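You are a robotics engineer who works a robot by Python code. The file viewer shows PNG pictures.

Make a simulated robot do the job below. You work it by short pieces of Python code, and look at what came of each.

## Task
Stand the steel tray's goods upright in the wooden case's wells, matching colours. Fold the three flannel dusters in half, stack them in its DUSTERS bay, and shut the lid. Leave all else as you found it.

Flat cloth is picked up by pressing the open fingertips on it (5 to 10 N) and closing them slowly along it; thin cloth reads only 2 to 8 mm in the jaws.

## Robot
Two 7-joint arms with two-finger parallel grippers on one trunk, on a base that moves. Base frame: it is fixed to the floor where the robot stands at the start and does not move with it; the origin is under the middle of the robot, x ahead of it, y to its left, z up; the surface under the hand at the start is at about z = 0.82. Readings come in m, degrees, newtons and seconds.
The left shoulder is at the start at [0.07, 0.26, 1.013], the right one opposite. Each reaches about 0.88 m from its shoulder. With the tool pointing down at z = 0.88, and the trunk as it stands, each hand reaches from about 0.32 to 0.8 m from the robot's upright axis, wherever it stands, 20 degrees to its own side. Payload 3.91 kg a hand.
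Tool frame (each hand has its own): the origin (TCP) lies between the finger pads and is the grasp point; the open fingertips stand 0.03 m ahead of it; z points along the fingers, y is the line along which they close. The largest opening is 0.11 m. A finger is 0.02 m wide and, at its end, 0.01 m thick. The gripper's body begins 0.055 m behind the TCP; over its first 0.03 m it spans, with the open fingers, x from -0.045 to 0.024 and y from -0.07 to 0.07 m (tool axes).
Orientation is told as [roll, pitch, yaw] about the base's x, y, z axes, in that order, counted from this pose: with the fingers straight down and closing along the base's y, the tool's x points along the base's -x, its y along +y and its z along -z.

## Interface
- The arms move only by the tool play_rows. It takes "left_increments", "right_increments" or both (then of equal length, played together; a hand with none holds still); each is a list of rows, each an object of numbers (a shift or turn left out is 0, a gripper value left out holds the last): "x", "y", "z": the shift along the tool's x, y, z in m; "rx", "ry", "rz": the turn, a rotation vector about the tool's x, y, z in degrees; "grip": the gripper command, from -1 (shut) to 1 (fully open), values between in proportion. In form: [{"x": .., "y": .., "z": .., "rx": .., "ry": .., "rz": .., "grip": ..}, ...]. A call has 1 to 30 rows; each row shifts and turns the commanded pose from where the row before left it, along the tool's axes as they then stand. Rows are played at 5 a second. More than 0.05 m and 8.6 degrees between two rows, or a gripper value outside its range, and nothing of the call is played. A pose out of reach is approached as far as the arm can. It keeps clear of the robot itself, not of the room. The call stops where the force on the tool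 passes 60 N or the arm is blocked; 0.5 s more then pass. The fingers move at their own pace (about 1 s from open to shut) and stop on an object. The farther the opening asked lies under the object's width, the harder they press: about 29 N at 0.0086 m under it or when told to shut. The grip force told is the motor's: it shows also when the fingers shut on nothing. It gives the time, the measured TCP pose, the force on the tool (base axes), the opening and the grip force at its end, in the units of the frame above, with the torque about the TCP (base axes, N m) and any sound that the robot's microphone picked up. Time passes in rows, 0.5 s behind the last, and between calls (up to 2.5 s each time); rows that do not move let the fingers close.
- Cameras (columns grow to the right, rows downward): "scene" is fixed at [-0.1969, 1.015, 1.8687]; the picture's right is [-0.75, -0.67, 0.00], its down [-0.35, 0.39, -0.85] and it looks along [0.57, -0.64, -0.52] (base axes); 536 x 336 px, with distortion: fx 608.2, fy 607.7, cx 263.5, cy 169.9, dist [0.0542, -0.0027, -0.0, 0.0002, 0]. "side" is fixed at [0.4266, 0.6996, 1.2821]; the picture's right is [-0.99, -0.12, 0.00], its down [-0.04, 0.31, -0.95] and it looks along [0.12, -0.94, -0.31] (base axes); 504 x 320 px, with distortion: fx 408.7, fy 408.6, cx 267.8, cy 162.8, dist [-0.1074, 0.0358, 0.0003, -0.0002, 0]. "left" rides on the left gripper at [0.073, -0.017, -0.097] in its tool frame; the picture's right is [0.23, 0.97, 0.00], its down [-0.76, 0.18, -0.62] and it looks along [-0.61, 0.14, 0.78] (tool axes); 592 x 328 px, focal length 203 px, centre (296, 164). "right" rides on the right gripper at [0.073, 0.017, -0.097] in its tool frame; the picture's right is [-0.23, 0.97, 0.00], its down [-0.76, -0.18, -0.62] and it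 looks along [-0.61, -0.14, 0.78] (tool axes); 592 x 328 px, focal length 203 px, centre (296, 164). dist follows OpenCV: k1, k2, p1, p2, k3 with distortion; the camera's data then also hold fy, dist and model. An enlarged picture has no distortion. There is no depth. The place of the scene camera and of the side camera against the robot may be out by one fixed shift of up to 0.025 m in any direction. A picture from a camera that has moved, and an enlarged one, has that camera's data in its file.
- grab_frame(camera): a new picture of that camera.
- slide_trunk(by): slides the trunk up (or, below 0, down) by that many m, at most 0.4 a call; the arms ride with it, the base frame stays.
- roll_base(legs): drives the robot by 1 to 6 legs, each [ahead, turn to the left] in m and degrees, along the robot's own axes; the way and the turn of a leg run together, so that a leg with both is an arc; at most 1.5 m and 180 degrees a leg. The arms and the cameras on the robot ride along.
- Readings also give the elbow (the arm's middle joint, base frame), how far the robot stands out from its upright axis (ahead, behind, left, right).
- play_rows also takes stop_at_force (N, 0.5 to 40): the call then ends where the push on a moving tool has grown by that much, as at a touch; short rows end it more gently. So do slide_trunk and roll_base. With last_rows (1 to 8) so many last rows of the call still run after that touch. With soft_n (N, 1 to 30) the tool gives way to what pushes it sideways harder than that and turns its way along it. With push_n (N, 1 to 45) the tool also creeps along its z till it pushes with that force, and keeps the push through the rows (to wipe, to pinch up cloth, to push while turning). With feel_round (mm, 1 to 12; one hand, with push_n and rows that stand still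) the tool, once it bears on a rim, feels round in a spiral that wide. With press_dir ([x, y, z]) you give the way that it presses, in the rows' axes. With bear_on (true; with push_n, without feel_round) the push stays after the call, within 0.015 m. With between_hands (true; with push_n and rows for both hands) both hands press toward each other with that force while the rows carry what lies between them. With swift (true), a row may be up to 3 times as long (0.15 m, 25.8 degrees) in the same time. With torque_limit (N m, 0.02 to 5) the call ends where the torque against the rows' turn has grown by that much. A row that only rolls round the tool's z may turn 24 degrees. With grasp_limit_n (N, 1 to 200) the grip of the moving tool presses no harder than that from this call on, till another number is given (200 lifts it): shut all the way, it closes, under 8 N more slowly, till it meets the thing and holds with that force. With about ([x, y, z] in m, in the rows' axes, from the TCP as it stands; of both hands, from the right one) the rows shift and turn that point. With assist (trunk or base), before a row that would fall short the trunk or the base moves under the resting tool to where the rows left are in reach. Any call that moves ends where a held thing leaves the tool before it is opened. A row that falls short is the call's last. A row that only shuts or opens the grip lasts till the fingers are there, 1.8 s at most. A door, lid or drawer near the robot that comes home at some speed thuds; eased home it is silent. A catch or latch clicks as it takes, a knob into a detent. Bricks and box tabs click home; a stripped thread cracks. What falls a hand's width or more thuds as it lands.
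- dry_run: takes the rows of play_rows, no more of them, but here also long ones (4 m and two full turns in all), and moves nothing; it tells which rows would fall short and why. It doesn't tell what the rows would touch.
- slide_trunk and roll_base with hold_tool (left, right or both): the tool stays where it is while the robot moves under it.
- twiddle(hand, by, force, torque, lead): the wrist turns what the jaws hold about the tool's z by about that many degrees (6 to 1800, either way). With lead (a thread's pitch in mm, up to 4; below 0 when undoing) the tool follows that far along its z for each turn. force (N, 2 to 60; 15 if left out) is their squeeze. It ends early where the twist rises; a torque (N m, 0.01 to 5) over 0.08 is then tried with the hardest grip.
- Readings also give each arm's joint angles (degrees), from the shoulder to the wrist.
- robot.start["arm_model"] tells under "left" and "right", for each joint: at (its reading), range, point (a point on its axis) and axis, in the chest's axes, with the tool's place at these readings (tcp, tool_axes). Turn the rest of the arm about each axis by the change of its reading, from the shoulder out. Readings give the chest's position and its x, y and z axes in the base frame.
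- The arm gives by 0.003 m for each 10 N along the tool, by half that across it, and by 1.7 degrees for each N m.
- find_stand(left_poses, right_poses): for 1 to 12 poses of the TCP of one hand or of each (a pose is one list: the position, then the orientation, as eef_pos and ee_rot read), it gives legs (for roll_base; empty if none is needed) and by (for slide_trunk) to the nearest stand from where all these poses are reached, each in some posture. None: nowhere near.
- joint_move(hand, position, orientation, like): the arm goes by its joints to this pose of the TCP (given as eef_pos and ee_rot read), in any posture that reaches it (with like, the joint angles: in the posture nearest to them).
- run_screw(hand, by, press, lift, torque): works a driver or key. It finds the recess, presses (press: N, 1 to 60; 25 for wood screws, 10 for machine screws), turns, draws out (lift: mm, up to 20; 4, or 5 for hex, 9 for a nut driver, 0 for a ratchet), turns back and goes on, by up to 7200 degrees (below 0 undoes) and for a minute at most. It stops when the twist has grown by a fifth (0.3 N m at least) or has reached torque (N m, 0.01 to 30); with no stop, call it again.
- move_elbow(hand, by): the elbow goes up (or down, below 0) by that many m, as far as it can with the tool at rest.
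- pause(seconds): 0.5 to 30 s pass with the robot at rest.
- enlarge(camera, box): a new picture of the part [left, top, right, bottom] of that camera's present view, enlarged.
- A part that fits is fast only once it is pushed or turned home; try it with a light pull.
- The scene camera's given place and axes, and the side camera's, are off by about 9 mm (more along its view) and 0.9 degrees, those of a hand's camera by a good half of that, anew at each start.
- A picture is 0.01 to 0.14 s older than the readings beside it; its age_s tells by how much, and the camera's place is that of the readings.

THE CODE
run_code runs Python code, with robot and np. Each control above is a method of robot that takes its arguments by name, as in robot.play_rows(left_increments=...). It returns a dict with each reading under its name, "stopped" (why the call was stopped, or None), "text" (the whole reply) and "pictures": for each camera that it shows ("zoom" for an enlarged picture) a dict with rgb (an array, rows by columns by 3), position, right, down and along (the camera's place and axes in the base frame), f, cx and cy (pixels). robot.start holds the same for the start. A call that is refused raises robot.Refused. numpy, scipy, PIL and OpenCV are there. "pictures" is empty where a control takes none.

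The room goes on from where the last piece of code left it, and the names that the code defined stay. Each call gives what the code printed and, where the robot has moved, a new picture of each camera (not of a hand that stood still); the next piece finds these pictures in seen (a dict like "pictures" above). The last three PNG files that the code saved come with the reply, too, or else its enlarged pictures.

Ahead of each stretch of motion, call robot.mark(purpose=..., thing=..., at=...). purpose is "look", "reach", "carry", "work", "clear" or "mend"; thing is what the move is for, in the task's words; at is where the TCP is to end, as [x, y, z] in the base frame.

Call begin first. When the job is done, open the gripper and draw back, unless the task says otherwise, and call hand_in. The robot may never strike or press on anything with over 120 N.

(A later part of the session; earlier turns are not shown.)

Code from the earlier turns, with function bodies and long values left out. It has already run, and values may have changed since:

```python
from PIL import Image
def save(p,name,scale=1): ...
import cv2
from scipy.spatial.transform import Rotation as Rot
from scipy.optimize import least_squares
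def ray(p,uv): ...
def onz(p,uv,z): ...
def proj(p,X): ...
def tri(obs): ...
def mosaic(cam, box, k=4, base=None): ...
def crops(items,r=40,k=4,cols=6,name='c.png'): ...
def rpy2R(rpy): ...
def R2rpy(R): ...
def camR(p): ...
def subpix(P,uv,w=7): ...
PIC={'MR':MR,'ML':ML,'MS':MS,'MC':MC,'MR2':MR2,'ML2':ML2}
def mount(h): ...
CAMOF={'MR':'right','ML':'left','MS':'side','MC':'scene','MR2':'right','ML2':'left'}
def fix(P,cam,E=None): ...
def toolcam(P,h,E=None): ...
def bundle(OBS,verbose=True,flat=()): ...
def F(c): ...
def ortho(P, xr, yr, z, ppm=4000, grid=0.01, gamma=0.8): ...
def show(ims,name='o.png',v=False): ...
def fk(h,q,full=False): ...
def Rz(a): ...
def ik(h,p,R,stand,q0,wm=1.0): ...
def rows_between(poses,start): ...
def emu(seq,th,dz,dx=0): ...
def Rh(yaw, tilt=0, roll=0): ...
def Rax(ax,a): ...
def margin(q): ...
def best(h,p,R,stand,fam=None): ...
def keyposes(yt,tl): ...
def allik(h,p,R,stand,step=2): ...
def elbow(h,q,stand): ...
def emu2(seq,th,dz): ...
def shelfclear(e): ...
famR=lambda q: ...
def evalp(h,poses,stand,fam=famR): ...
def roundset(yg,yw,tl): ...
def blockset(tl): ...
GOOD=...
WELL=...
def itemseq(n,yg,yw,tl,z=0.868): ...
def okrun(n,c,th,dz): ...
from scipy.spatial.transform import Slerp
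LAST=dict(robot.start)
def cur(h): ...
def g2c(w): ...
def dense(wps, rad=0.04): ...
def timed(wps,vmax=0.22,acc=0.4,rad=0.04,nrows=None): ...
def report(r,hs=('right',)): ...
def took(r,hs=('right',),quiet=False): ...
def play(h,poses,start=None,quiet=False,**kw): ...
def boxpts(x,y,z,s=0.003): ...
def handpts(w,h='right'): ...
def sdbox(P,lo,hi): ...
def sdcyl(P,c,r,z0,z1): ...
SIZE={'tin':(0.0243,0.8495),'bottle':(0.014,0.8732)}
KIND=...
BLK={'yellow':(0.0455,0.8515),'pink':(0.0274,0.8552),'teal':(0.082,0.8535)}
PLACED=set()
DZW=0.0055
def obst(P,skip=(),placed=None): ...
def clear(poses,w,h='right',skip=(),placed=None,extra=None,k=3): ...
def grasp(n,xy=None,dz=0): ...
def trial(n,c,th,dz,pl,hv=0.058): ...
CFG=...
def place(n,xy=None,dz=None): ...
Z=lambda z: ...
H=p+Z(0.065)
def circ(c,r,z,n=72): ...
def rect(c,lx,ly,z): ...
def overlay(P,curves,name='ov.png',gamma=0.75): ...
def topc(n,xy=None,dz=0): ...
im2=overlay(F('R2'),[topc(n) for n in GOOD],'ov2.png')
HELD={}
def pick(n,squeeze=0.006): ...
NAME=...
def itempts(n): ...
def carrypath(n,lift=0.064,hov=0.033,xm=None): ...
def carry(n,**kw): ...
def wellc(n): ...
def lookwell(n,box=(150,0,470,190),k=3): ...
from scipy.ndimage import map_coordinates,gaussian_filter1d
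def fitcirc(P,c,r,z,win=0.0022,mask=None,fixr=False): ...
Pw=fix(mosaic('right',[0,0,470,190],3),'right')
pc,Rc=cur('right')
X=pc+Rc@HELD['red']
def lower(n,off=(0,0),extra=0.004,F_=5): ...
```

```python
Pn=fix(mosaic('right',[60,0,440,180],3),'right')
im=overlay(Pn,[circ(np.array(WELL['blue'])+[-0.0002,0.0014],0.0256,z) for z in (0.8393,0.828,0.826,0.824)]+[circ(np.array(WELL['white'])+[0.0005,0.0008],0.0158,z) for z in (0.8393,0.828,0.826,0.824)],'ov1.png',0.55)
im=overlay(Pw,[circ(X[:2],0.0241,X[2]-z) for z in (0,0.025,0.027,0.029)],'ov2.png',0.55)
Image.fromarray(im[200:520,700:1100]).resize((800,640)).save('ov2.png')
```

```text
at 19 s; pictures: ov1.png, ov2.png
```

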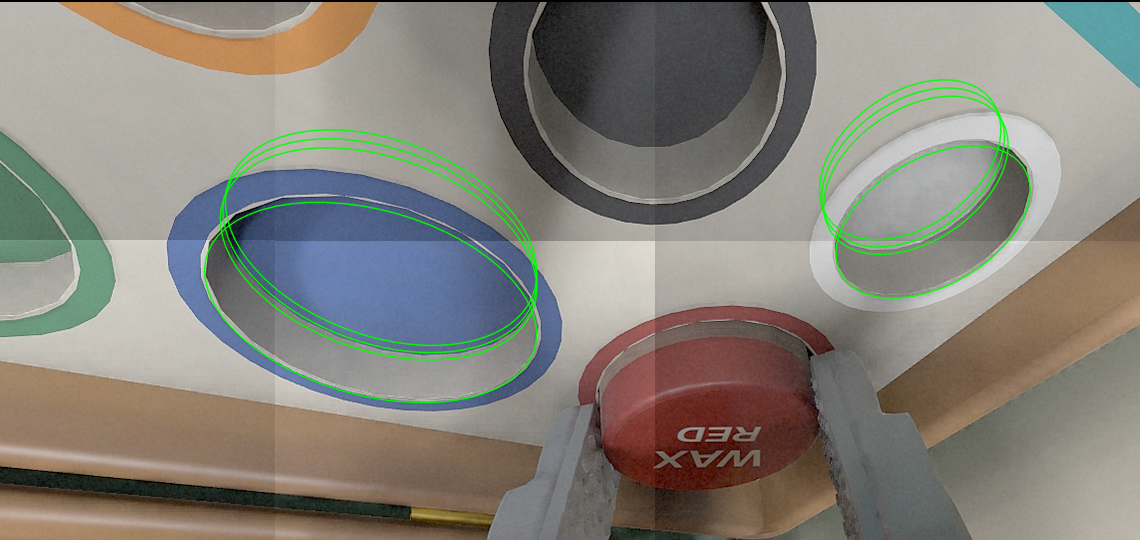

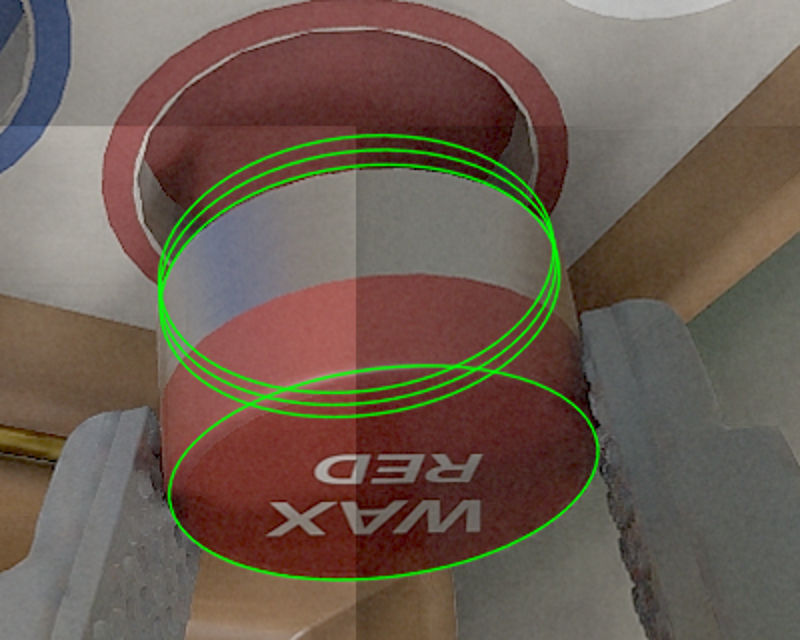

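```python
DZW=0.001
WELL.update({'red':(0.658,0.3303),'blue':(0.658,0.2627),'green':(0.658,0.1951),'white':(0.6007,0.3403),'black':(0.6007,0.2887),'orange':(0.6007,0.2371),'purple':(0.6007,0.1855)})
CFG['blue']=(35,20,0.841,0.0485);CFG['green']=(30,15,0.8403,0.0485)
BEL={};PAIRS={}
def reset(h): BEL[h]=cur(h);PAIRS[h]=[(BEL[h],cur(h))]
def cmd(h):
    # best guess of the commanded pose: the integrated rows, fitted to the readings
    pr=PAIRS[h][-8:];c=BEL[h][0];A=[];b=[]
    for (pb,Rb),(pm,Rm) in pr:
        d=pb-c;K=np.array([[0,d[2],-d[1]],[-d[2],0,d[0]],[d[1],-d[0],0]])
        A+=[np.hstack([np.eye(3),K])/0.0005,np.hstack([np.zeros((3,3)),np.eye(3)])/0.003]
        b+=[(pm-pb)/0.0005,Rot.from_matrix(Rm@Rb.T).as_rotvec()/0.003]
    x=np.linalg.lstsq(np.vstack(A),np.concatenate(b),rcond=None)[0]
    return c+x[:3],Rot.from_rotvec(x[3:]).as_matrix()@BEL[h][1]
def integ(h,rows):
    p,R=BEL[h]
    for w in rows:
        p=p+R@[w['x'],w['y'],w['z']];R=R@Rot.from_rotvec([w['rx'],w['ry'],w['rz']],degrees=True).as_matrix()
    BEL[h]=(p,R)
def play2(P,quiet=False,**kw):
    rows={h:rows_between(P[h],cmd(h)) for h in P}
    r=robot.play_rows(**{h+'_increments':rows[h] for h in P},**kw);took(r,tuple(P),quiet)
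    for h in P:
        p,R=cur(h);e=(p-P[h][-1][0])
        if r['stopped'] or 'push_n' in kw or 'soft_n' in kw or np.linalg.norm(e)>0.008: reset(h)
        else: integ(h,rows[h]);PAIRS[h].append((BEL[h],cur(h)))
        if not quiet or r['stopped']: print('   ',h,'rows',len(P[h]),'err mm',(e*1000).round(1),'deg',np.degrees(Rot.from_matrix(R@P[h][-1][1].T).as_rotvec()).round(2),r['stopped'])
    return r
def play(h,poses,**kw): return play2({h:poses},**kw)
reset('right');reset('left')
def leave_and_go(n,nxt,up=0.062,xm=0.63,hov=0.045,wopen=0.012):
    p,R=cmd('right');w=CFG[n][3]
    robot.mark(purpose='clear',thing=NAME[n],at=(p+Z(0.02)).tolist())
    play('right',[(p,R,g2c(w+0.0055))],quiet=True);PLACED.add(n)
    p,R=cmd('right');g,Rg=grasp(nxt);zt=max(p[2]+0.03,g[2]+up)
    a=np.r_[p[:2],zt];b=np.r_[g[:2],zt];mid=(a+b)/2;mid[0]=xm
    Rm=Slerp([0,1],Rot.from_matrix([R,Rg]))(0.5).as_matrix()
    poses=timed([(p,R,None),(a,R,None,0.025),(mid,Rm,None,0.2),(b,Rg,CFG[nxt][3]+wopen,0.03),(g+Z(hov),Rg,None)])
    t=robot.dry_run(right_increments=rows_between(poses,cmd('right')))['text']
    c=clear(poses[3:],max(w,CFG[nxt][3]+wopen));print(t,c)
    if 'every' not in t or c[0][1]<1.5: return False
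    robot.mark(purpose='reach',thing=NAME[nxt],at=g.tolist())
    return play('right',poses)['stopped'] is None
def pick(n,squeeze=0.006):
    p,R=grasp(n);w=CFG[n][3]
    robot.mark(purpose='reach',thing=NAME[n],at=p.tolist())
    poses=timed([(*cmd('right'),None),(p,R,None)],vmax=0.1,acc=0.25)
    poses+=[(p,R,None),(p,R,g2c(w-squeeze))]
    r=play('right',poses)
    pc,Rc=cur('right');top=topc(n)[0,2]
    HELD[n]=Rc.T@(np.r_[GOOD[n],top]-pc);HELD[n][1]=0
    return r['stopped'] is None and abs(r['right_opening']-w)<0.004 and r['right_grip_force']>5
def carrypath(n,lift=0.064,hov=0.036,xm=None):
    p,R=cmd('right');pw,Rw=place(n);_,Rg=grasp(n);zt=p[2]+lift
    a=np.r_[p[:2],zt];b=np.r_[pw[:2],zt];mid=(a+b)/2
    if xm is not None: mid[0]=xm
    Rm=Slerp([0,1],Rot.from_matrix([Rg,Rw]))(0.5).as_matrix()
    return timed([(p,R,None),(a,Rg,None,0.03),(mid,Rm,None,0.2),(b,Rw,None,0.03),(pw+Z(hov),Rw,None)])
def lookwell(n,box=(150,0,450,170),k=3):
    Pw=fix(mosaic('right',list(box),k),'right')
    pc,Rc=cur('right');X=pc+Rc@HELD[n];print('held top',X,'well',WELL[n])
    if KIND[n]!='block':
        print('well fit',fitcirc(Pw,WELL[n],0.0301 if KIND[n]=='tin' else 0.0203,0.8393),'held fit',fitcirc(Pw,X[:2],0.024 if KIND[n]=='tin' else 0.0115,X[2]))
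    top=topc(n,X[:2],X[2]-topc(n)[0,2]);hh=topc(n)[0,2]-0.8245
    bot=top-Z(hh) if KIND[n]!='bottle' else circ(X[:2],0.0142,X[2]-hh)
    overlay(Pw,[wellc(m) for m in WELL]+[top,bot],'ov.png',0.6)
    return Pw
if leave_and_go('red','blue') and pick('blue') and carry('blue',xm=0.63): Pw=lookwell('blue')
```

```text
every row is in reach [('white', np.float64(24.6)), ('black', np.float64(26.6)), ('purple', np.float64(28.0))]
right pos [ 0.6606 -0.4097  0.9176] rot [-0.4, -20.0, 34.8] F [0.0, 0.3, 0.0] open 0.0603 gF 0.0 elbow [0.362, -0.537, 1.168] q [ 116.   84. -116.   91.  -70.    4.   84.]
t 25.2 chest z 1.1525 stopped None ["right joints allow a turn about the tool's z of: [80.0, -250.0]"]
    right rows 23 err mm [-2.9  0.4  3.4] deg [-0.31 -0.22 -0.34] None
right pos [ 0.6634 -0.4101  0.8697] rot [0.2, -19.8, 35.1] F [-0.3, 0.5, 0.7] open 0.0481 gF 17.2 elbow [0.369, -0.533, 1.164] q [ 113.   83. -124.   89.  -59.    5.   84.]
t 27.4 chest z 1.1531 stopped None ["right joints allow a turn about the tool's z of: [90.0, -250.0]"]
    right rows 6 err mm [-0.1  0.   0.5] deg [0.04 0.27 0.17] None
every row is in reach [('back', np.float64(12.9)), ('black', np.float64(13.6)), ('purple', np.float64(17.8))]
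right pos [0.6509 0.2577 0.9055] rot [0.1, -20.0, 35.1] F [-0.1, 0.1, 0.0] open 0.0481 gF 17.4 elbow [0.477, -0.007, 1.195] q [  98.   -7. -114.   50.  -61.    8.  139.]
t 32.8 chest z 1.1525 stopped None ["right joints allow a turn about the tool's z of: [200.0, -330.0]"]
    right rows 22 err mm [-0.1 -0.1 -0.7] deg [0.08 0.05 0.13] None
held top [0.658  0.2627 0.8853] well (0.658, 0.2627)
well fit (array([ 0.014 , -0.1813,  0.0683]), 74) held fit (array([-0.6521, -0.3982,  0.4084]), 79)
at 33 s; pictures: scene, right, side, ov.png
```

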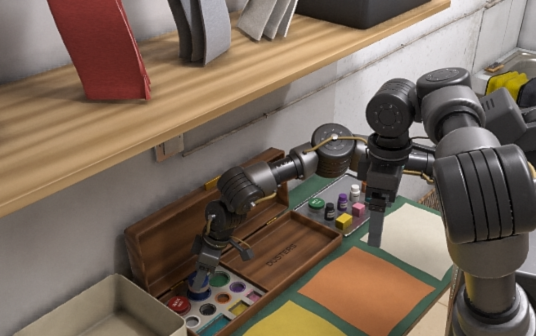

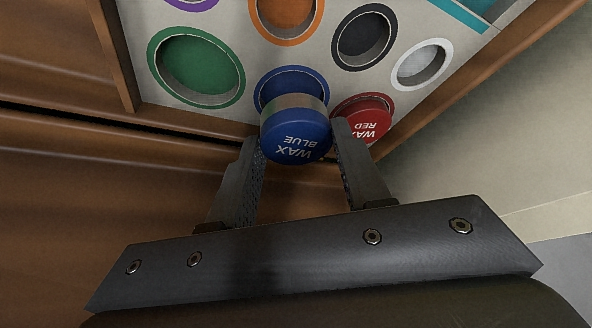

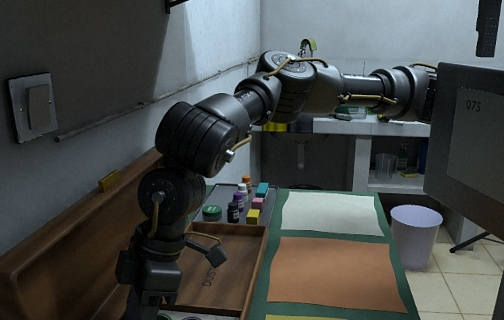

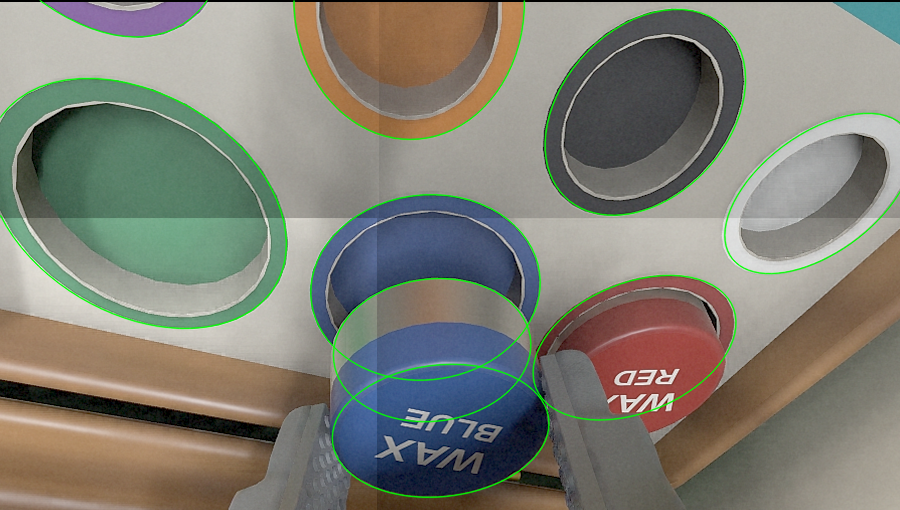

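```python
def lower(n,off=(0,0),extra=0.001,F_=5):
    p,R=cmd('right');_,Rw=place(n);top=topc(n)[0,2]+DZW
    pw=np.r_[np.array(WELL[n])+off,top]-Rw@HELD[n]
    robot.mark(purpose='carry',thing=NAME[n],at=pw.tolist())
    h=p[2]-pw[2];N=int(np.ceil((h+extra)/0.005))
    r=play('right',[(pw+Z(z),Rw,None) for z in np.linspace(h,-extra,N+1)[1:]],stop_at_force=F_)
    pc,Rc=cur('right');X=pc+Rc@HELD[n];dz=X[2]-topc(n)[0,2];print('top now',X,'dz',dz);return dz
if lower('blue')<0.003:
    if leave_and_go('blue','green') and pick('green') and carry('green',xm=0.63): Pw=lookwell('green')
```

```text
right pos [0.651  0.2582 0.8718] rot [0.1, -20.0, 35.1] F [0.2, 0.3, 0.9] open 0.0481 gF 17.8 elbow [0.477, -0.003, 1.176] q [  96.   -8. -118.   49.  -58.    8.  140.]
t 35.3 chest z 1.1511 stopped stopped in row 8 (right hand): the force on the tool changed by as much as was asked; the commanded pose now lies on the row's line, as far along as the tool got ["right joints allow a turn about the tool's z of: [190.0, -330.0]", "stopped in row 8 (right hand): the force on the tool changed by as much as was asked; the commanded pose now lies on the row's line, as far along as the tool got"]
    right rows 8 err mm [0.1 0.5 2.1] deg [0.08 0.05 0.13] stopped in row 8 (right hand): the force on the tool changed by as much as was asked; the commanded pose now lies on the row's line, as far along as the tool got
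top now [0.6581 0.2632 0.8516] dz 0.0021306331305323
every row is in reach [('black', np.float64(22.8)), ('lid', np.float64(25.9)), ('green', np.float64(34.0))]
right pos [ 0.6629 -0.2389  0.9156] rot [-0.3, -15.2, 29.8] F [-0.4, 0.2, 0.4] open 0.0601 gF 0.0 elbow [0.454, -0.45, 1.213] q [ 114.   64. -120.  103.  -66.    0.  121.]
t 39.8 chest z 1.1515 stopped None ["right joints allow a turn about the tool's z of: [50.0, -290.0]"]
    right rows 17 err mm [-2.   0.1  1.3] deg [-0.15 -0.32 -0.28] None
right pos [ 0.665  -0.2392  0.8687] rot [-0.2, -15.1, 30.3] F [-0.1, 0.0, 0.7] open 0.0486 gF 19.1 elbow [0.461, -0.446, 1.192] q [ 107.   64. -121.  101.  -60.   -3.  118.]
t 41.5 chest z 1.1515 stopped None ["right joints allow a turn about the tool's z of: [50.0, -290.0]"]
    right rows 6 err mm [ 0.1 -0.2 -0.6] deg [-0.12 -0.18  0.25] None
every row is in reach [('back', np.float64(12.9)), ('div', np.float64(16.0)), ('lid', np.float64(17.6))]
right pos [0.6526 0.1909 0.9069] rot [0.1, -14.9, 40.1] F [-0.3, 0.4, -0.3] open 0.0486 gF 18.9 elbow [0.507, -0.066, 1.214] q [ 101.    3. -115.   63.  -62.   10.  136.]
t 45.9 chest z 1.1516 stopped None ["right joints allow a turn about the tool's z of: [50.0, -330.0]"]
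    right rows 16 err mm [-0.4 -0.   0.6] deg [0.01 0.14 0.13] None
held top [0.6575 0.195  0.8877] well (0.658, 0.1951)
well fit (array([ 0.2871, -0.2908,  0.1423]), 74) held fit (array([-0.0898, -0.031 ,  0.4535]), 57)
at 46 s; pictures: scene, right, side, ov.png
```

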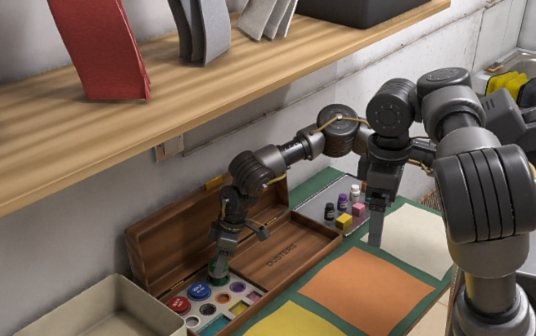

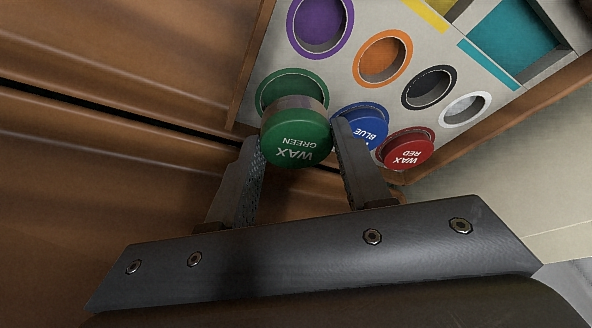

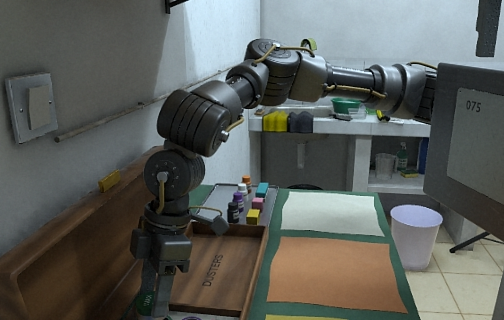

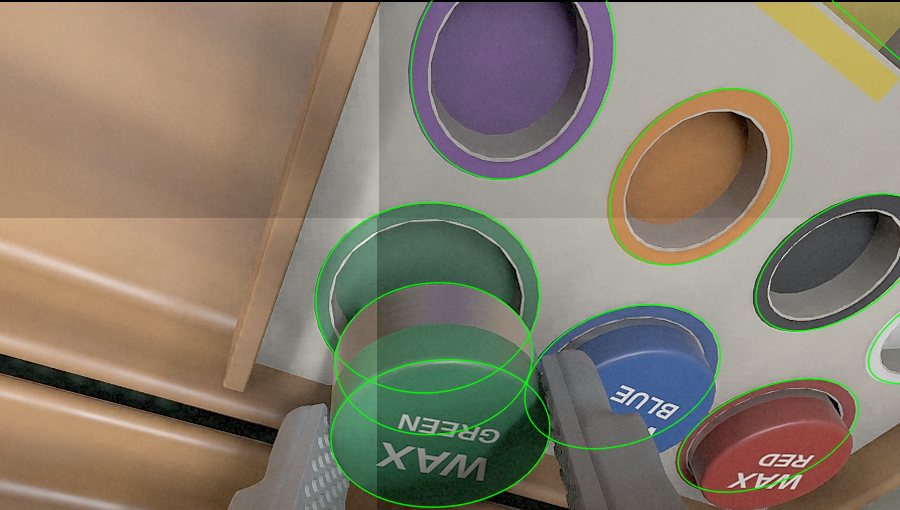

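```python
DZW=0.002;WELL['purple']=(0.6008,0.1851)
if lower('green',off=(0.0003,-0.0002))<0.0035:
    if leave_and_go('green','white',up=0.04,hov=0.025,wopen=0.016) and pick('white') and carry('white',lift=0.06,hov=0.03,xm=0.62): Pw=lookwell('white')
```

```text
right pos [0.6528 0.1907 0.8709] rot [0.1, -14.9, 40.1] F [-0.2, 0.5, 0.2] open 0.0486 gF 18.4 elbow [0.509, -0.064, 1.189] q [  98.    3. -115.   62.  -60.    8.  135.]
t 47.8 chest z 1.1517 stopped None ["right joints allow a turn about the tool's z of: [50.0, -330.0]"]
    right rows 8 err mm [-0.6 -0.1  1.2] deg [0.01 0.14 0.13] None
top now [0.6577 0.1948 0.8517] dz 0.002178243866479912
every row is in reach [('white', np.float64(14.6)), ('black', np.float64(24.2)), ('orange', np.float64(24.4))]
right pos [ 0.6029 -0.361   0.9147] rot [0.0, -26.0, 32.9] F [0.0, 0.1, 0.3] open 0.0395 gF 0.1 elbow [0.316, -0.562, 1.143] q [ 115.   93. -112.  113.  -67.   -4.   98.]
t 52.6 chest z 1.1509 stopped None ["right joints allow a turn about the tool's z of: [70.0, -270.0]"]
    right rows 19 err mm [-0.8 -0.6  0.7] deg [-0.   0.  -0.1] None
right pos [ 0.6036 -0.3611  0.8897] rot [0.0, -25.9, 32.9] F [-0.5, 0.5, 0.8] open 0.0226 gF 17.3 elbow [0.317, -0.562, 1.142] q [ 112.   93. -115.  112.  -62.   -6.   97.]
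t 54.2 chest z 1.1509 stopped None ["right joints allow a turn about the tool's z of: [70.0, -260.0]"]
    right rows 5 err mm [-0.1 -0.7  0.7] deg [-0.05  0.08 -0.1 ] None
every row is in reach [('black', np.float64(9.5)), ('purple', np.float64(9.5)), ('endL', np.float64(13.2))]
right pos [0.5915 0.3338 0.9209] rot [0.0, -26.0, 32.9] F [-0.2, 0.2, 0.0] open 0.0226 gF 17.1 elbow [0.435, 0.046, 1.197] q [  99.  -17. -112.   48.  -63.    1.  148.]
t 59.1 chest z 1.1512 stopped None ["right joints allow a turn about the tool's z of: [100.0, -120.0]"]
    right rows 22 err mm [-0.  -0.5 -0.1] deg [-0.   0.  -0.1] None
held top [0.6011 0.34   0.9044] well (0.6007, 0.3403)
well fit (array([-0.7035,  0.2792,  0.0802]), 84) held fit (array([ 0.803 ,  0.2768, -0.146 ]), 64)
at 59 s; pictures: scene, right, side, ov.png
```

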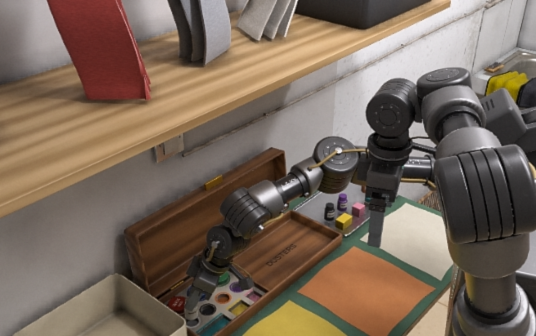

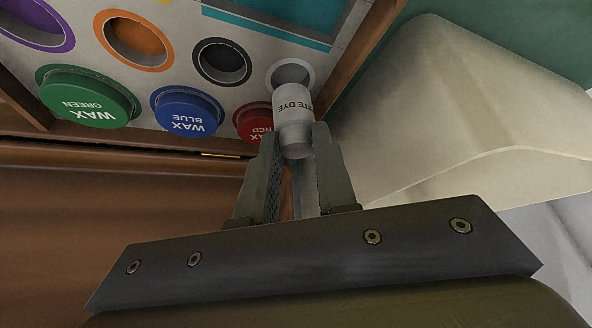

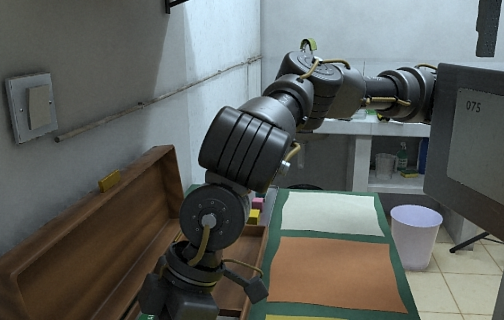

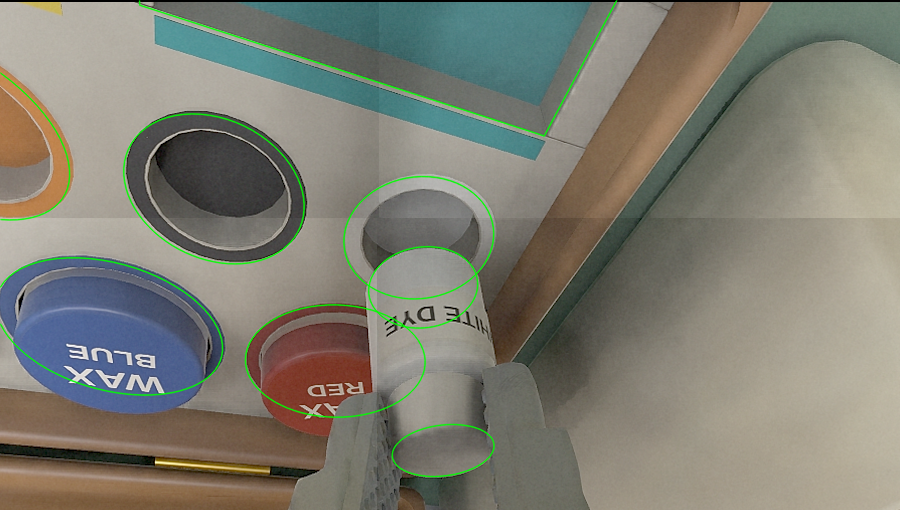

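```python
if lower('white',off=(-0.0006,0.0003),extra=0.002)<0.004:
    if leave_and_go('white','black',up=0.04,hov=0.025,wopen=0.016) and pick('black') and carry('black',lift=0.048,hov=0.03,xm=0.615): Pw=lookwell('black')
```

```text
right pos [0.5907 0.3341 0.8917] rot [0.0, -26.0, 32.9] F [-0.1, 0.4, 0.8] open 0.0226 gF 16.9 elbow [0.438, 0.046, 1.17] q [  95.  -17. -109.   46.  -63.   -4.  145.]
t 61.3 chest z 1.1512 stopped stopped in row 7 (right hand): the force on the tool changed by as much as was asked; the commanded pose now lies on the row's line, as far along as the tool got ["right joints allow a turn about the tool's z of: [110.0, -130.0]", "stopped in row 7 (right hand): the force on the tool changed by as much as was asked; the commanded pose now lies on the row's line, as far along as the tool got"]
    right rows 7 err mm [ 0.2 -0.2  2. ] deg [-0.   0.  -0.1] stopped in row 7 (right hand): the force on the tool changed by as much as was asked; the commanded pose now lies on the row's line, as far along as the tool got
top now [0.6003 0.3403 0.8752] dz 0.0020200051850292056
every row is in reach [('black', np.float64(12.8)), ('purple', np.float64(27.5)), ('white', np.float64(31.1))]
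right pos [ 0.6069 -0.2267  0.9157] rot [-0.3, -18.1, 35.1] F [-0.3, 0.1, 0.2] open 0.0395 gF 0.1 elbow [0.432, -0.481, 1.185] q [ 106.   71. -107.  118.  -71.   -6.  123.]
t 66.2 chest z 1.1511 stopped None ["right joints allow a turn about the tool's z of: [50.0, -290.0]"]
    right rows 18 err mm [ 0.3 -0.1  0.2] deg [-0.18 -0.25  0.01] None
right pos [ 0.6074 -0.2271  0.8907] rot [0.3, -17.9, 34.9] F [-0.5, 0.3, 0.6] open 0.0226 gF 17.0 elbow [0.433, -0.48, 1.175] q [ 103.   71. -108.  117.  -67.   -8.  121.]
t 68.0 chest z 1.1511 stopped None ["right joints allow a turn about the tool's z of: [50.0, -290.0]"]
    right rows 5 err mm [ 0.8 -0.5  0.2] deg [ 0.18  0.25 -0.01] None
every row is in reach [('endR', np.float64(13.5)), ('insert', np.float64(15.2)), ('div', np.float64(17.0))]
right pos [0.594  0.284  0.9223] rot [0.3, -17.9, 34.9] F [-0.1, 0.0, 0.0] open 0.0226 gF 17.4 elbow [0.464, 0.011, 1.202] q [  99.  -10. -107.   54.  -69.    4.  143.]
t 71.9 chest z 1.1513 stopped None ["right joints allow a turn about the tool's z of: [40.0, -340.0]"]
    right rows 17 err mm [-0.4 -0.3 -0.2] deg [ 0.18  0.25 -0.01] None
held top [0.5999 0.2883 0.9048] well (0.6007, 0.2887)
well fit (array([-0.5397,  0.0228,  0.0602]), 87) held fit (array([ 0.6527,  0.2374, -0.4551]), 61)
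at 72 s; pictures: scene, right, side, ov.png
```

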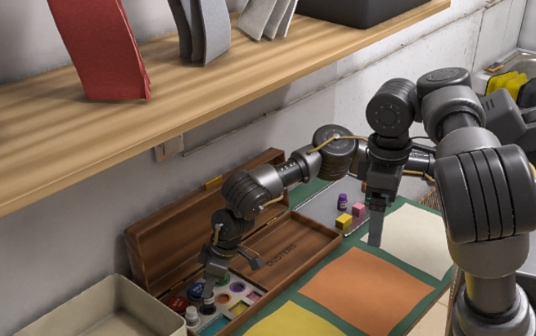

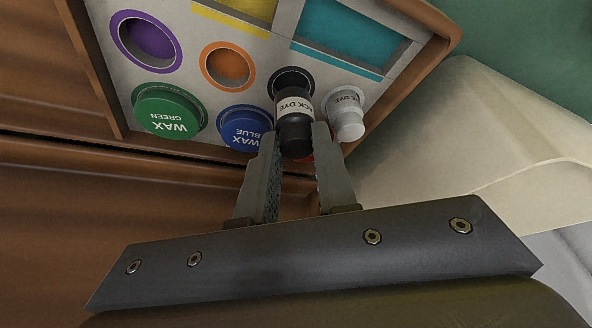

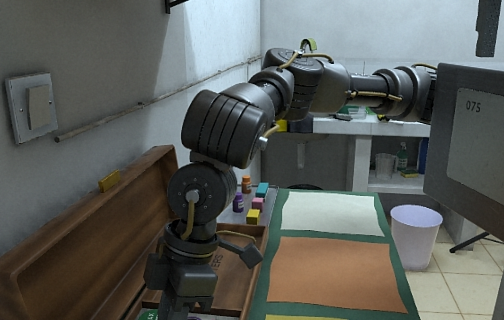

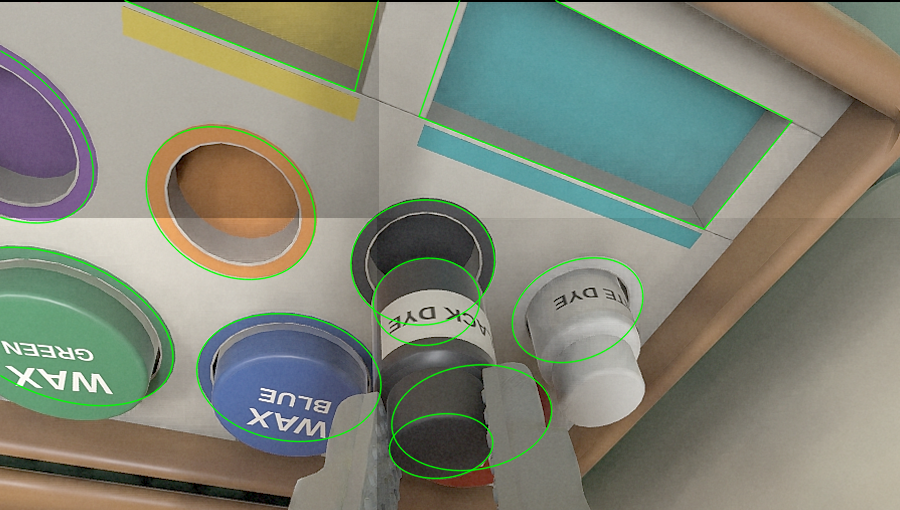

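```python
if lower('black',off=(-0.0005,0.0),extra=0.0015)<0.004:
    if leave_and_go('black','orange',up=0.035,hov=0.022,wopen=0.016) and pick('orange') and carry('orange',lift=0.059,hov=0.03,xm=0.62): Pw=lookwell('orange')
```

```text
right pos [0.5941 0.2843 0.8927] rot [0.3, -17.9, 34.9] F [-0.8, 0.0, 3.8] open 0.0226 gF 16.5 elbow [0.465, 0.012, 1.182] q [  96.  -10. -108.   53.  -67.    2.  143.]
t 73.5 chest z 1.1514 stopped None ["right joints allow a turn about the tool's z of: [50.0, -340.0]"]
    right rows 7 err mm [-0.1 -0.2  1.5] deg [ 0.18  0.25 -0.01] None
top now [0.6    0.2886 0.8752] dz 0.0019961486916590943
every row is in reach [('orange', np.float64(10.9)), ('purple', np.float64(21.2)), ('black', np.float64(30.4))]
right pos [ 0.6074 -0.4244  0.9135] rot [-0.1, -14.9, 28.0] F [-0.3, 0.1, 0.4] open 0.0395 gF 0.1 elbow [0.334, -0.553, 1.154] q [ 106.   90. -102.  100.  -80.   -0.   94.]
t 79.7 chest z 1.1511 stopped None ["right joints allow a turn about the tool's z of: [70.0, -260.0]"]
    right rows 21 err mm [ 0.2 -0.9  0.5] deg [-0.13  0.04 -0.03] None
right pos [ 0.6075 -0.4242  0.8913] rot [-0.1, -14.8, 28.0] F [-0.3, 0.4, 0.0] open 0.0226 gF 17.2 elbow [0.334, -0.554, 1.151] q [ 103.   90. -103.  100.  -75.   -1.   94.]
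t 81.7 chest z 1.1511 stopped None ["right joints allow a turn about the tool's z of: [70.0, -260.0]"]
    right rows 5 err mm [ 0.3 -0.7  0.3] deg [-0.18  0.13 -0.03] None
every row is in reach [('purple', np.float64(8.4)), ('insert', np.float64(15.2)), ('black', np.float64(23.6))]
right pos [0.5947 0.2342 0.9219] rot [-0.2, -15.0, 28.0] F [-0.5, 0.5, -0.2] open 0.0226 gF 17.3 elbow [0.478, -0.021, 1.238] q [ 105.   -5. -117.   68.  -64.   11.  159.]
t 86.8 chest z 1.1521 stopped None ["right joints allow a turn about the tool's z of: [20.0, -350.0]"]
    right rows 21 err mm [-0.3  0.1 -1.1] deg [-0.17 -0.09 -0.05] None
held top [0.6005 0.2372 0.9038] well (0.6007, 0.2371)
well fit (array([-0.6147, -0.3021,  0.0527]), 82) held fit (array([ 1.4726,  0.4309, -0.2585]), 69)
at 87 s; pictures: scene, right, side, ov.png
```

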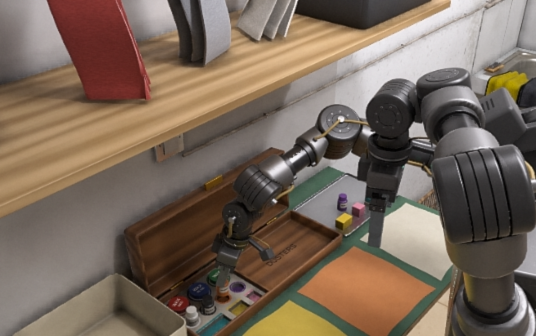

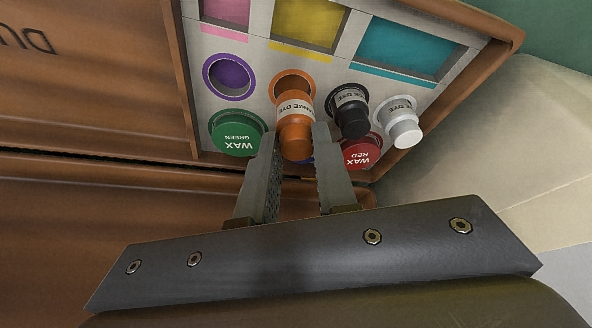

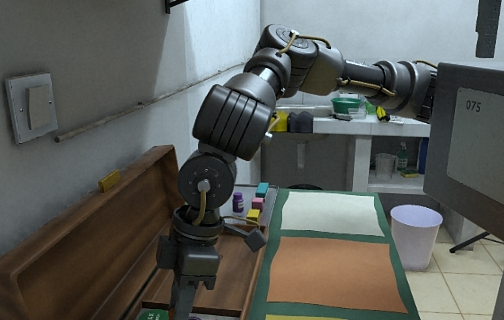

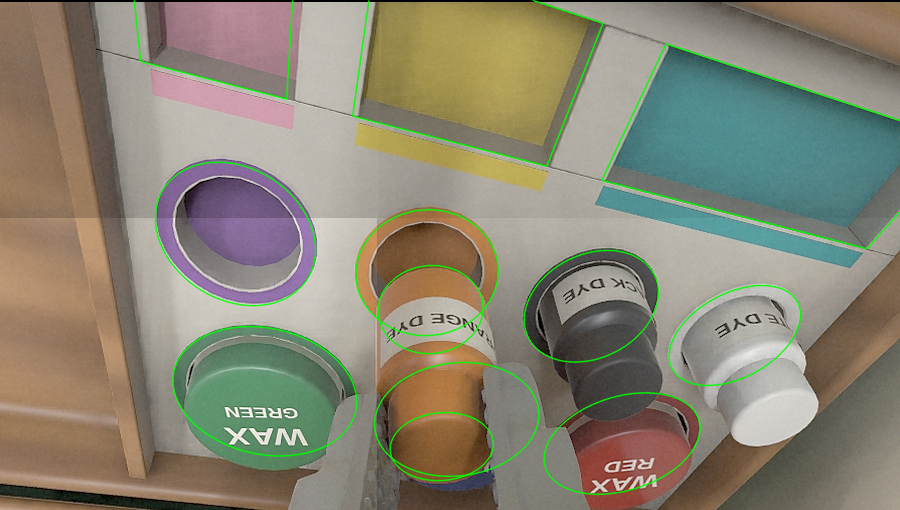

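```python
Pq=fix(mosaic('right',[150,0,530,110],3),'right')
show([ortho(Pq,(0.515,0.585),(0.14,0.38),0.8388,6000,gamma=0.6)],'o1.png')
if lower('orange',off=(-0.001,-0.0004),extra=0.0015)<0.004:
    if leave_and_go('orange','purple',up=0.035,hov=0.022,wopen=0.016) and pick('purple') and carry('purple',lift=0.046,hov=0.03,xm=0.615): Pw=lookwell('purple')
Image.open('o1.png').save('o1.png')
```

```text
right pos [0.5934 0.2339 0.8927] rot [-0.2, -15.2, 28.0] F [0.2, -0.2, 2.7] open 0.0226 gF 17.2 elbow [0.484, -0.021, 1.212] q [ 101.   -5. -115.   66.  -64.    6.  158.]
t 88.7 chest z 1.1512 stopped None ["right joints allow a turn about the tool's z of: [20.0, -350.0]"]
    right rows 7 err mm [-0.5  0.3  0.9] deg [-0.08 -0.27 -0.05] None
top now [0.5993 0.237  0.8746] dz 0.001447227205013668
every row is in reach [('purple', np.float64(10.9)), ('orange', np.float64(28.5)), ('pink', np.float64(32.7))]
right pos [ 0.6077 -0.2927  0.9126] rot [-0.1, -14.9, 34.9] F [-0.5, 0.5, 0.2] open 0.0385 gF 0.1 elbow [0.399, -0.509, 1.193] q [ 118.   76. -122.  113.  -70.   -1.  113.]
t 93.1 chest z 1.1522 stopped None ["right joints allow a turn about the tool's z of: [60.0, -280.0]"]
    right rows 17 err mm [ 0.1 -0.7 -0.4] deg [-0.14  0.03 -0.13] None
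right pos [ 0.6073 -0.2923  0.8907] rot [-0.1, -14.9, 34.9] F [-0.5, 0.4, 0.4] open 0.0226 gF 16.6 elbow [0.402, -0.508, 1.186] q [ 115.   76. -122.  113.  -67.   -3.  112.]
t 94.6 chest z 1.1522 stopped None ["right joints allow a turn about the tool's z of: [60.0, -280.0]"]
    right rows 5 err mm [-0.3 -0.3 -0.3] deg [-0.14  0.03 -0.13] None
every row is in reach [('endR', np.float64(11.4)), ('div', np.float64(14.3)), ('insert', np.float64(15.2))]
right pos [0.5957 0.1814 0.9226] rot [-0.2, -14.9, 34.9] F [-0.4, 0.4, -0.1] open 0.0226 gF 17.1 elbow [0.51, -0.084, 1.235] q [ 104.    6. -111.   80.  -66.    4.  153.]
t 98.3 chest z 1.152 stopped None ["right joints allow a turn about the tool's z of: [20.0, -340.0]"]
    right rows 16 err mm [ 0.2  0.  -0.4] deg [-0.22 -0.03 -0.15] None
held top [0.6014 0.1853 0.9051] well (0.6008, 0.1851)
well fit (array([-0.4426, -0.304 ,  0.0694]), 86) held fit (array([ 0.9014,  0.2353, -0.3888]), 73)
at 98 s; pictures: scene, right, side, ov.png, o1.png
```

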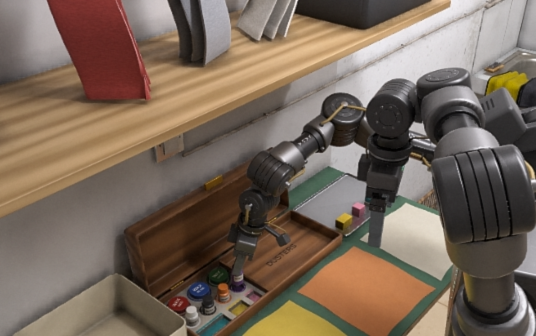

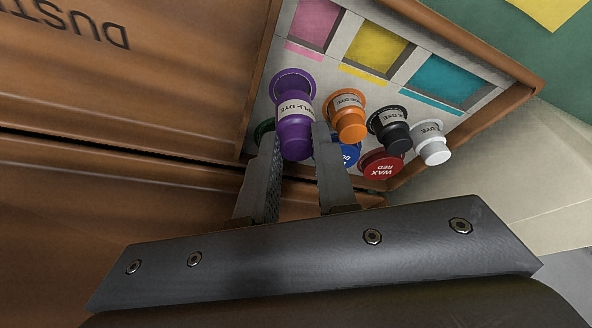

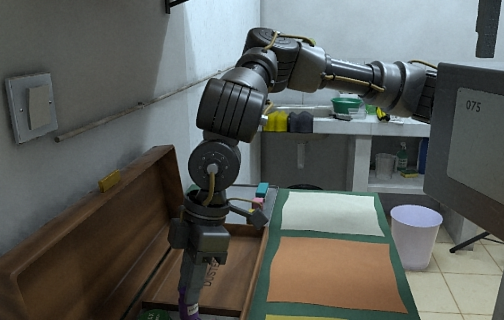

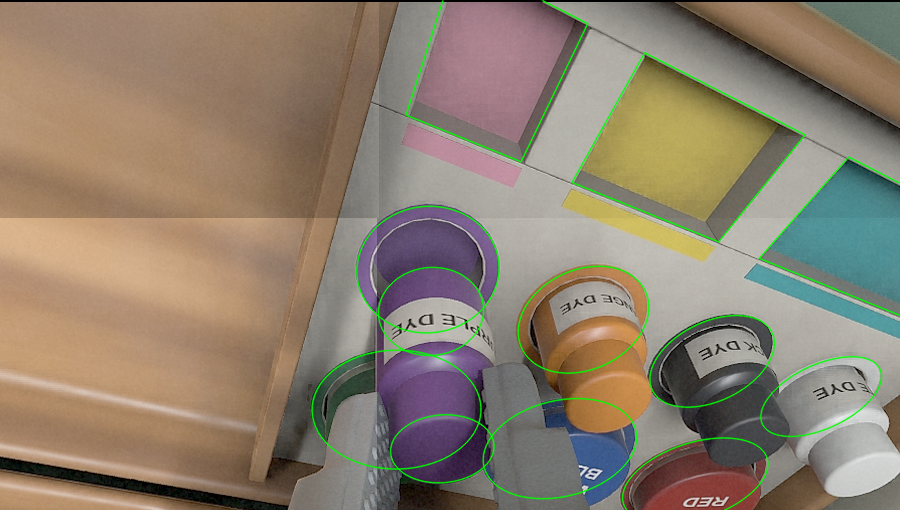

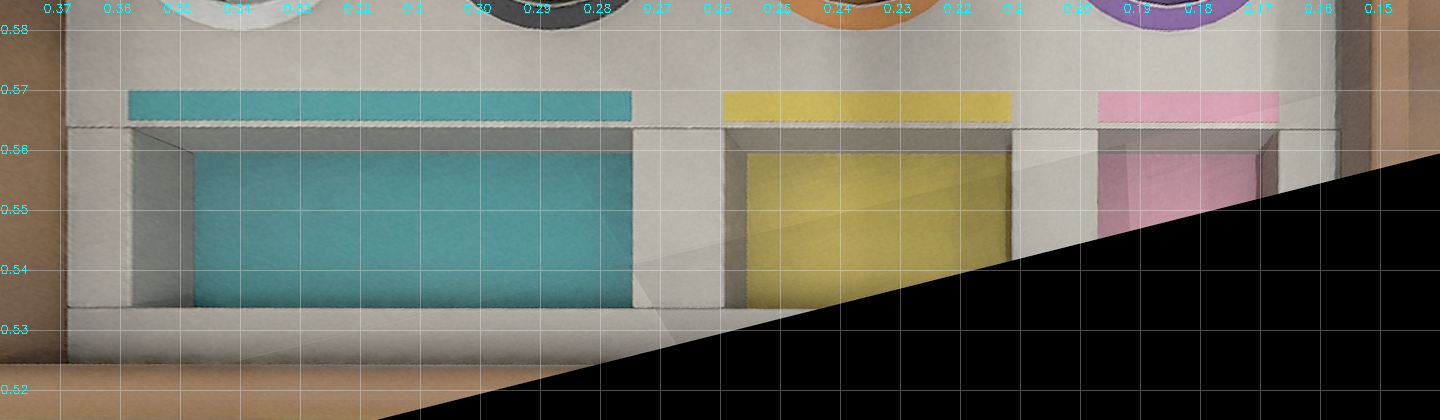

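```python
WELL.update({'teal':(0.5486,0.3163),'yellow':(0.5486,0.2350),'pink':(0.5486,0.1813)})
CFG.update({'teal':(90,22,0.8425,0.0274),'yellow':(90,15,0.8408,0.0274),'pink':(90,15,0.843,0.0274)});BLK['teal']=(0.081,0.8535)
if lower('purple',off=(-0.0006,-0.0003),extra=0.0015)<0.004:
    if leave_and_go('purple','teal',up=0.05,hov=0.03,wopen=0.016,xm=0.6):
        Pw=fix(mosaic('right',[150,0,450,190],3),'right');overlay(Pw,[topc(n) for n in BLK],'ov.png',0.6)
```

```text
right pos [0.5943 0.1805 0.8927] rot [-0.1, -14.9, 34.9] F [-0.6, 0.2, 1.7] open 0.0226 gF 17.5 elbow [0.513, -0.083, 1.214] q [ 101.    6. -112.   80.  -65.    1.  153.]
t 100.2 chest z 1.1521 stopped None ["right joints allow a turn about the tool's z of: [30.0, -340.0]"]
    right rows 7 err mm [-0.2 -0.3  1.5] deg [-0.14  0.03 -0.13] None
top now [0.6    0.1844 0.8752] dz 0.0020001841730733494
every row is in reach [('teal', np.float64(17.2)), ('purple', np.float64(31.1)), ('endR', np.float64(33.1))]
right pos [ 0.5606 -0.3999  0.9004] rot [-0.1, -22.0, 89.9] F [-0.4, 0.1, 0.2] open 0.0434 gF 0.1 elbow [0.327, -0.557, 1.148] q [ 118.   91. -117.   96.  -81.   19.   29.]
t 104.9 chest z 1.1511 stopped None ["right joints allow a turn about the tool's z of: [140.0, -200.0]"]
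    right rows 18 err mm [ 0.1 -0.5  0.1] deg [-0.   -0.09 -0.14] None
at 105 s; pictures: scene, right, side, ov.png
```

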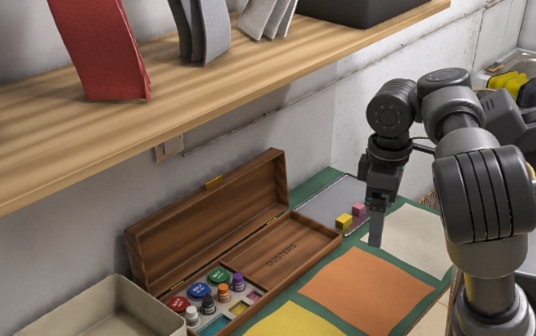

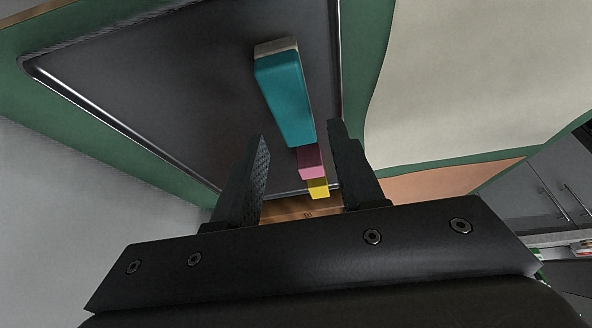

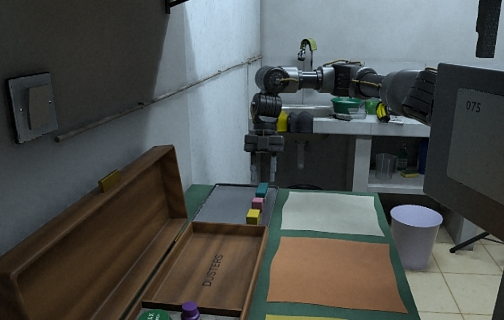

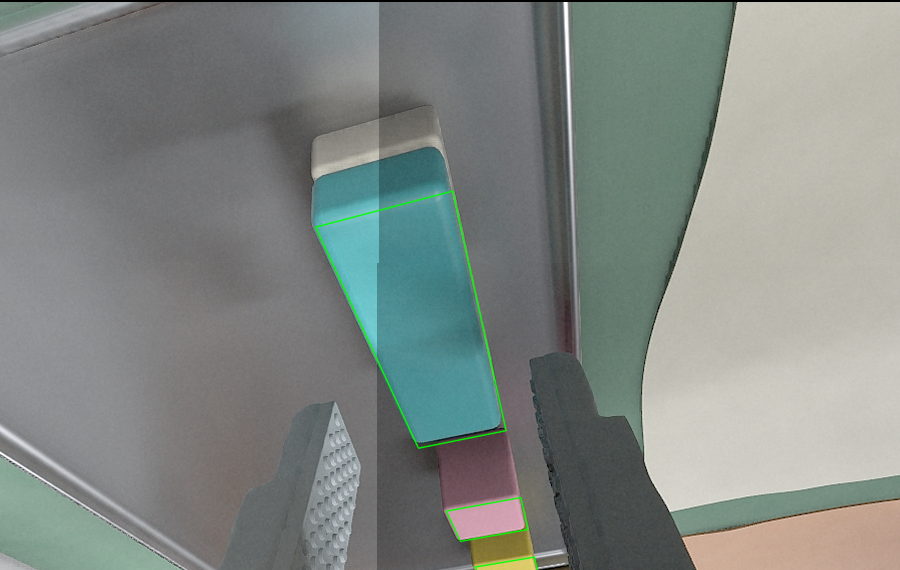

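```python
if pick('teal') and carry('teal',lift=0.048,hov=0.036,xm=0.575): Pw=lookwell('teal',box=(190,0,420,180),k=4)
```

```text
right pos [ 0.5607 -0.3995  0.8707] rot [-0.1, -22.0, 89.9] F [-0.3, 0.2, 0.5] open 0.027 gF 17.1 elbow [0.329, -0.556, 1.146] q [ 114.   91. -119.   96.  -74.   18.   29.]
t 106.9 chest z 1.1511 stopped None ["right joints allow a turn about the tool's z of: [140.0, -200.0]"]
    right rows 5 err mm [ 0.2 -0.1  0.4] deg [-0.   -0.09 -0.14] None
every row is in reach [('endL', np.float64(11.3)), ('purple', np.float64(12.3)), ('endR', np.float64(13.6))]
right pos [0.5479 0.3063 0.9087] rot [-0.1, -22.0, 89.9] F [-0.3, 0.2, 0.0] open 0.027 gF 17.4 elbow [0.486, -0.021, 1.199] q [  99.   -4. -109.   64.  -53.   15.   98.]
t 111.5 chest z 1.151 stopped None ["right joints allow a turn about the tool's z of: [100.0, -300.0]"]
    right rows 21 err mm [-0.7 -0.6  0.4] deg [-0.   -0.09 -0.14] None
held top [0.548  0.3158 0.8915] well (0.5486, 0.3163)
at 112 s; pictures: scene, right, side, ov.png
```

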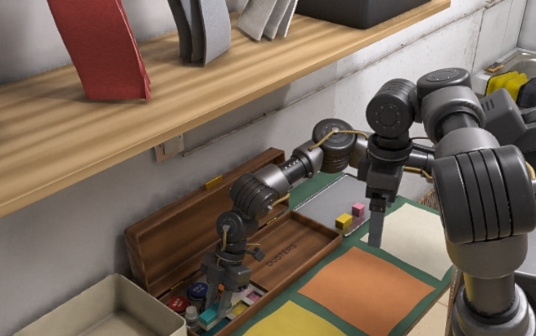

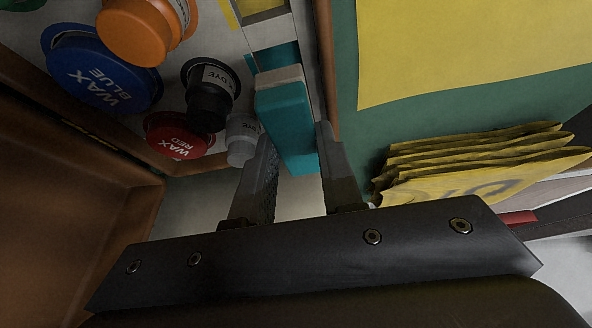

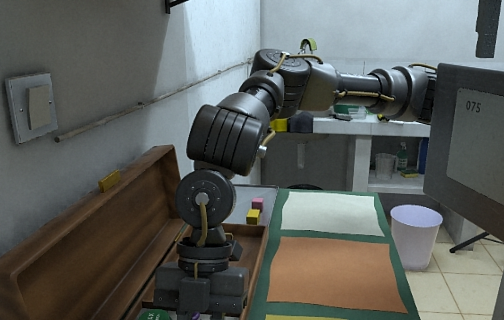

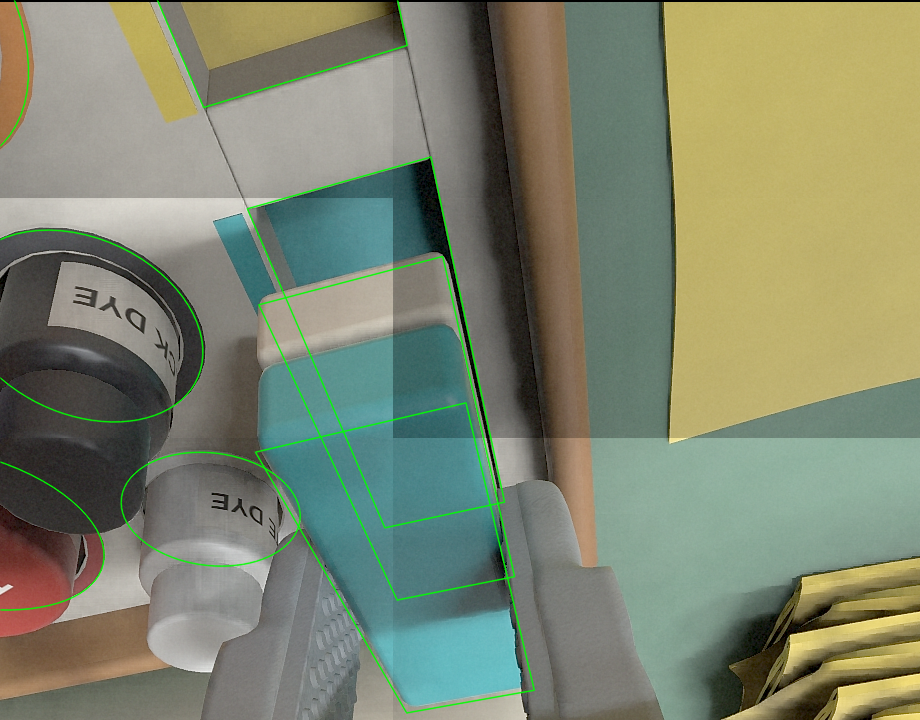

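```python
if lower('teal',off=(0,0.0008),extra=0.0015)<0.004:
    if leave_and_go('teal','yellow',up=0.048,hov=0.03,wopen=0.016,xm=0.57) and pick('yellow') and carry('yellow',lift=0.048,hov=0.036,xm=0.57): Pw=lookwell('yellow',box=(190,0,420,180),k=4)
```

```text
right pos [0.5477 0.3078 0.8841] rot [0.0, -22.0, 89.9] F [-0.3, 0.3, 0.7] open 0.027 gF 17.3 elbow [0.486, -0.018, 1.181] q [  96.   -5. -110.   63.  -52.   13.   96.]
t 113.5 chest z 1.151 stopped stopped in row 7 (right hand): the force on the tool changed by as much as was asked; the commanded pose now lies on the row's line, as far along as the tool got ["right joints allow a turn about the tool's z of: [100.0, -290.0]", "stopped in row 7 (right hand): the force on the tool changed by as much as was asked; the commanded pose now lies on the row's line, as far along as the tool got"]
    right rows 8 err mm [-0.9  0.2 12.9] deg [ 0.  -0.  -0.1] stopped in row 7 (right hand): the force on the tool changed by as much as was asked; the commanded pose now lies on the row's line, as far along as the tool got
top now [0.5477 0.3173 0.8669] dz 0.013400378025266835
at 113 s; pictures: scene, right, side
```

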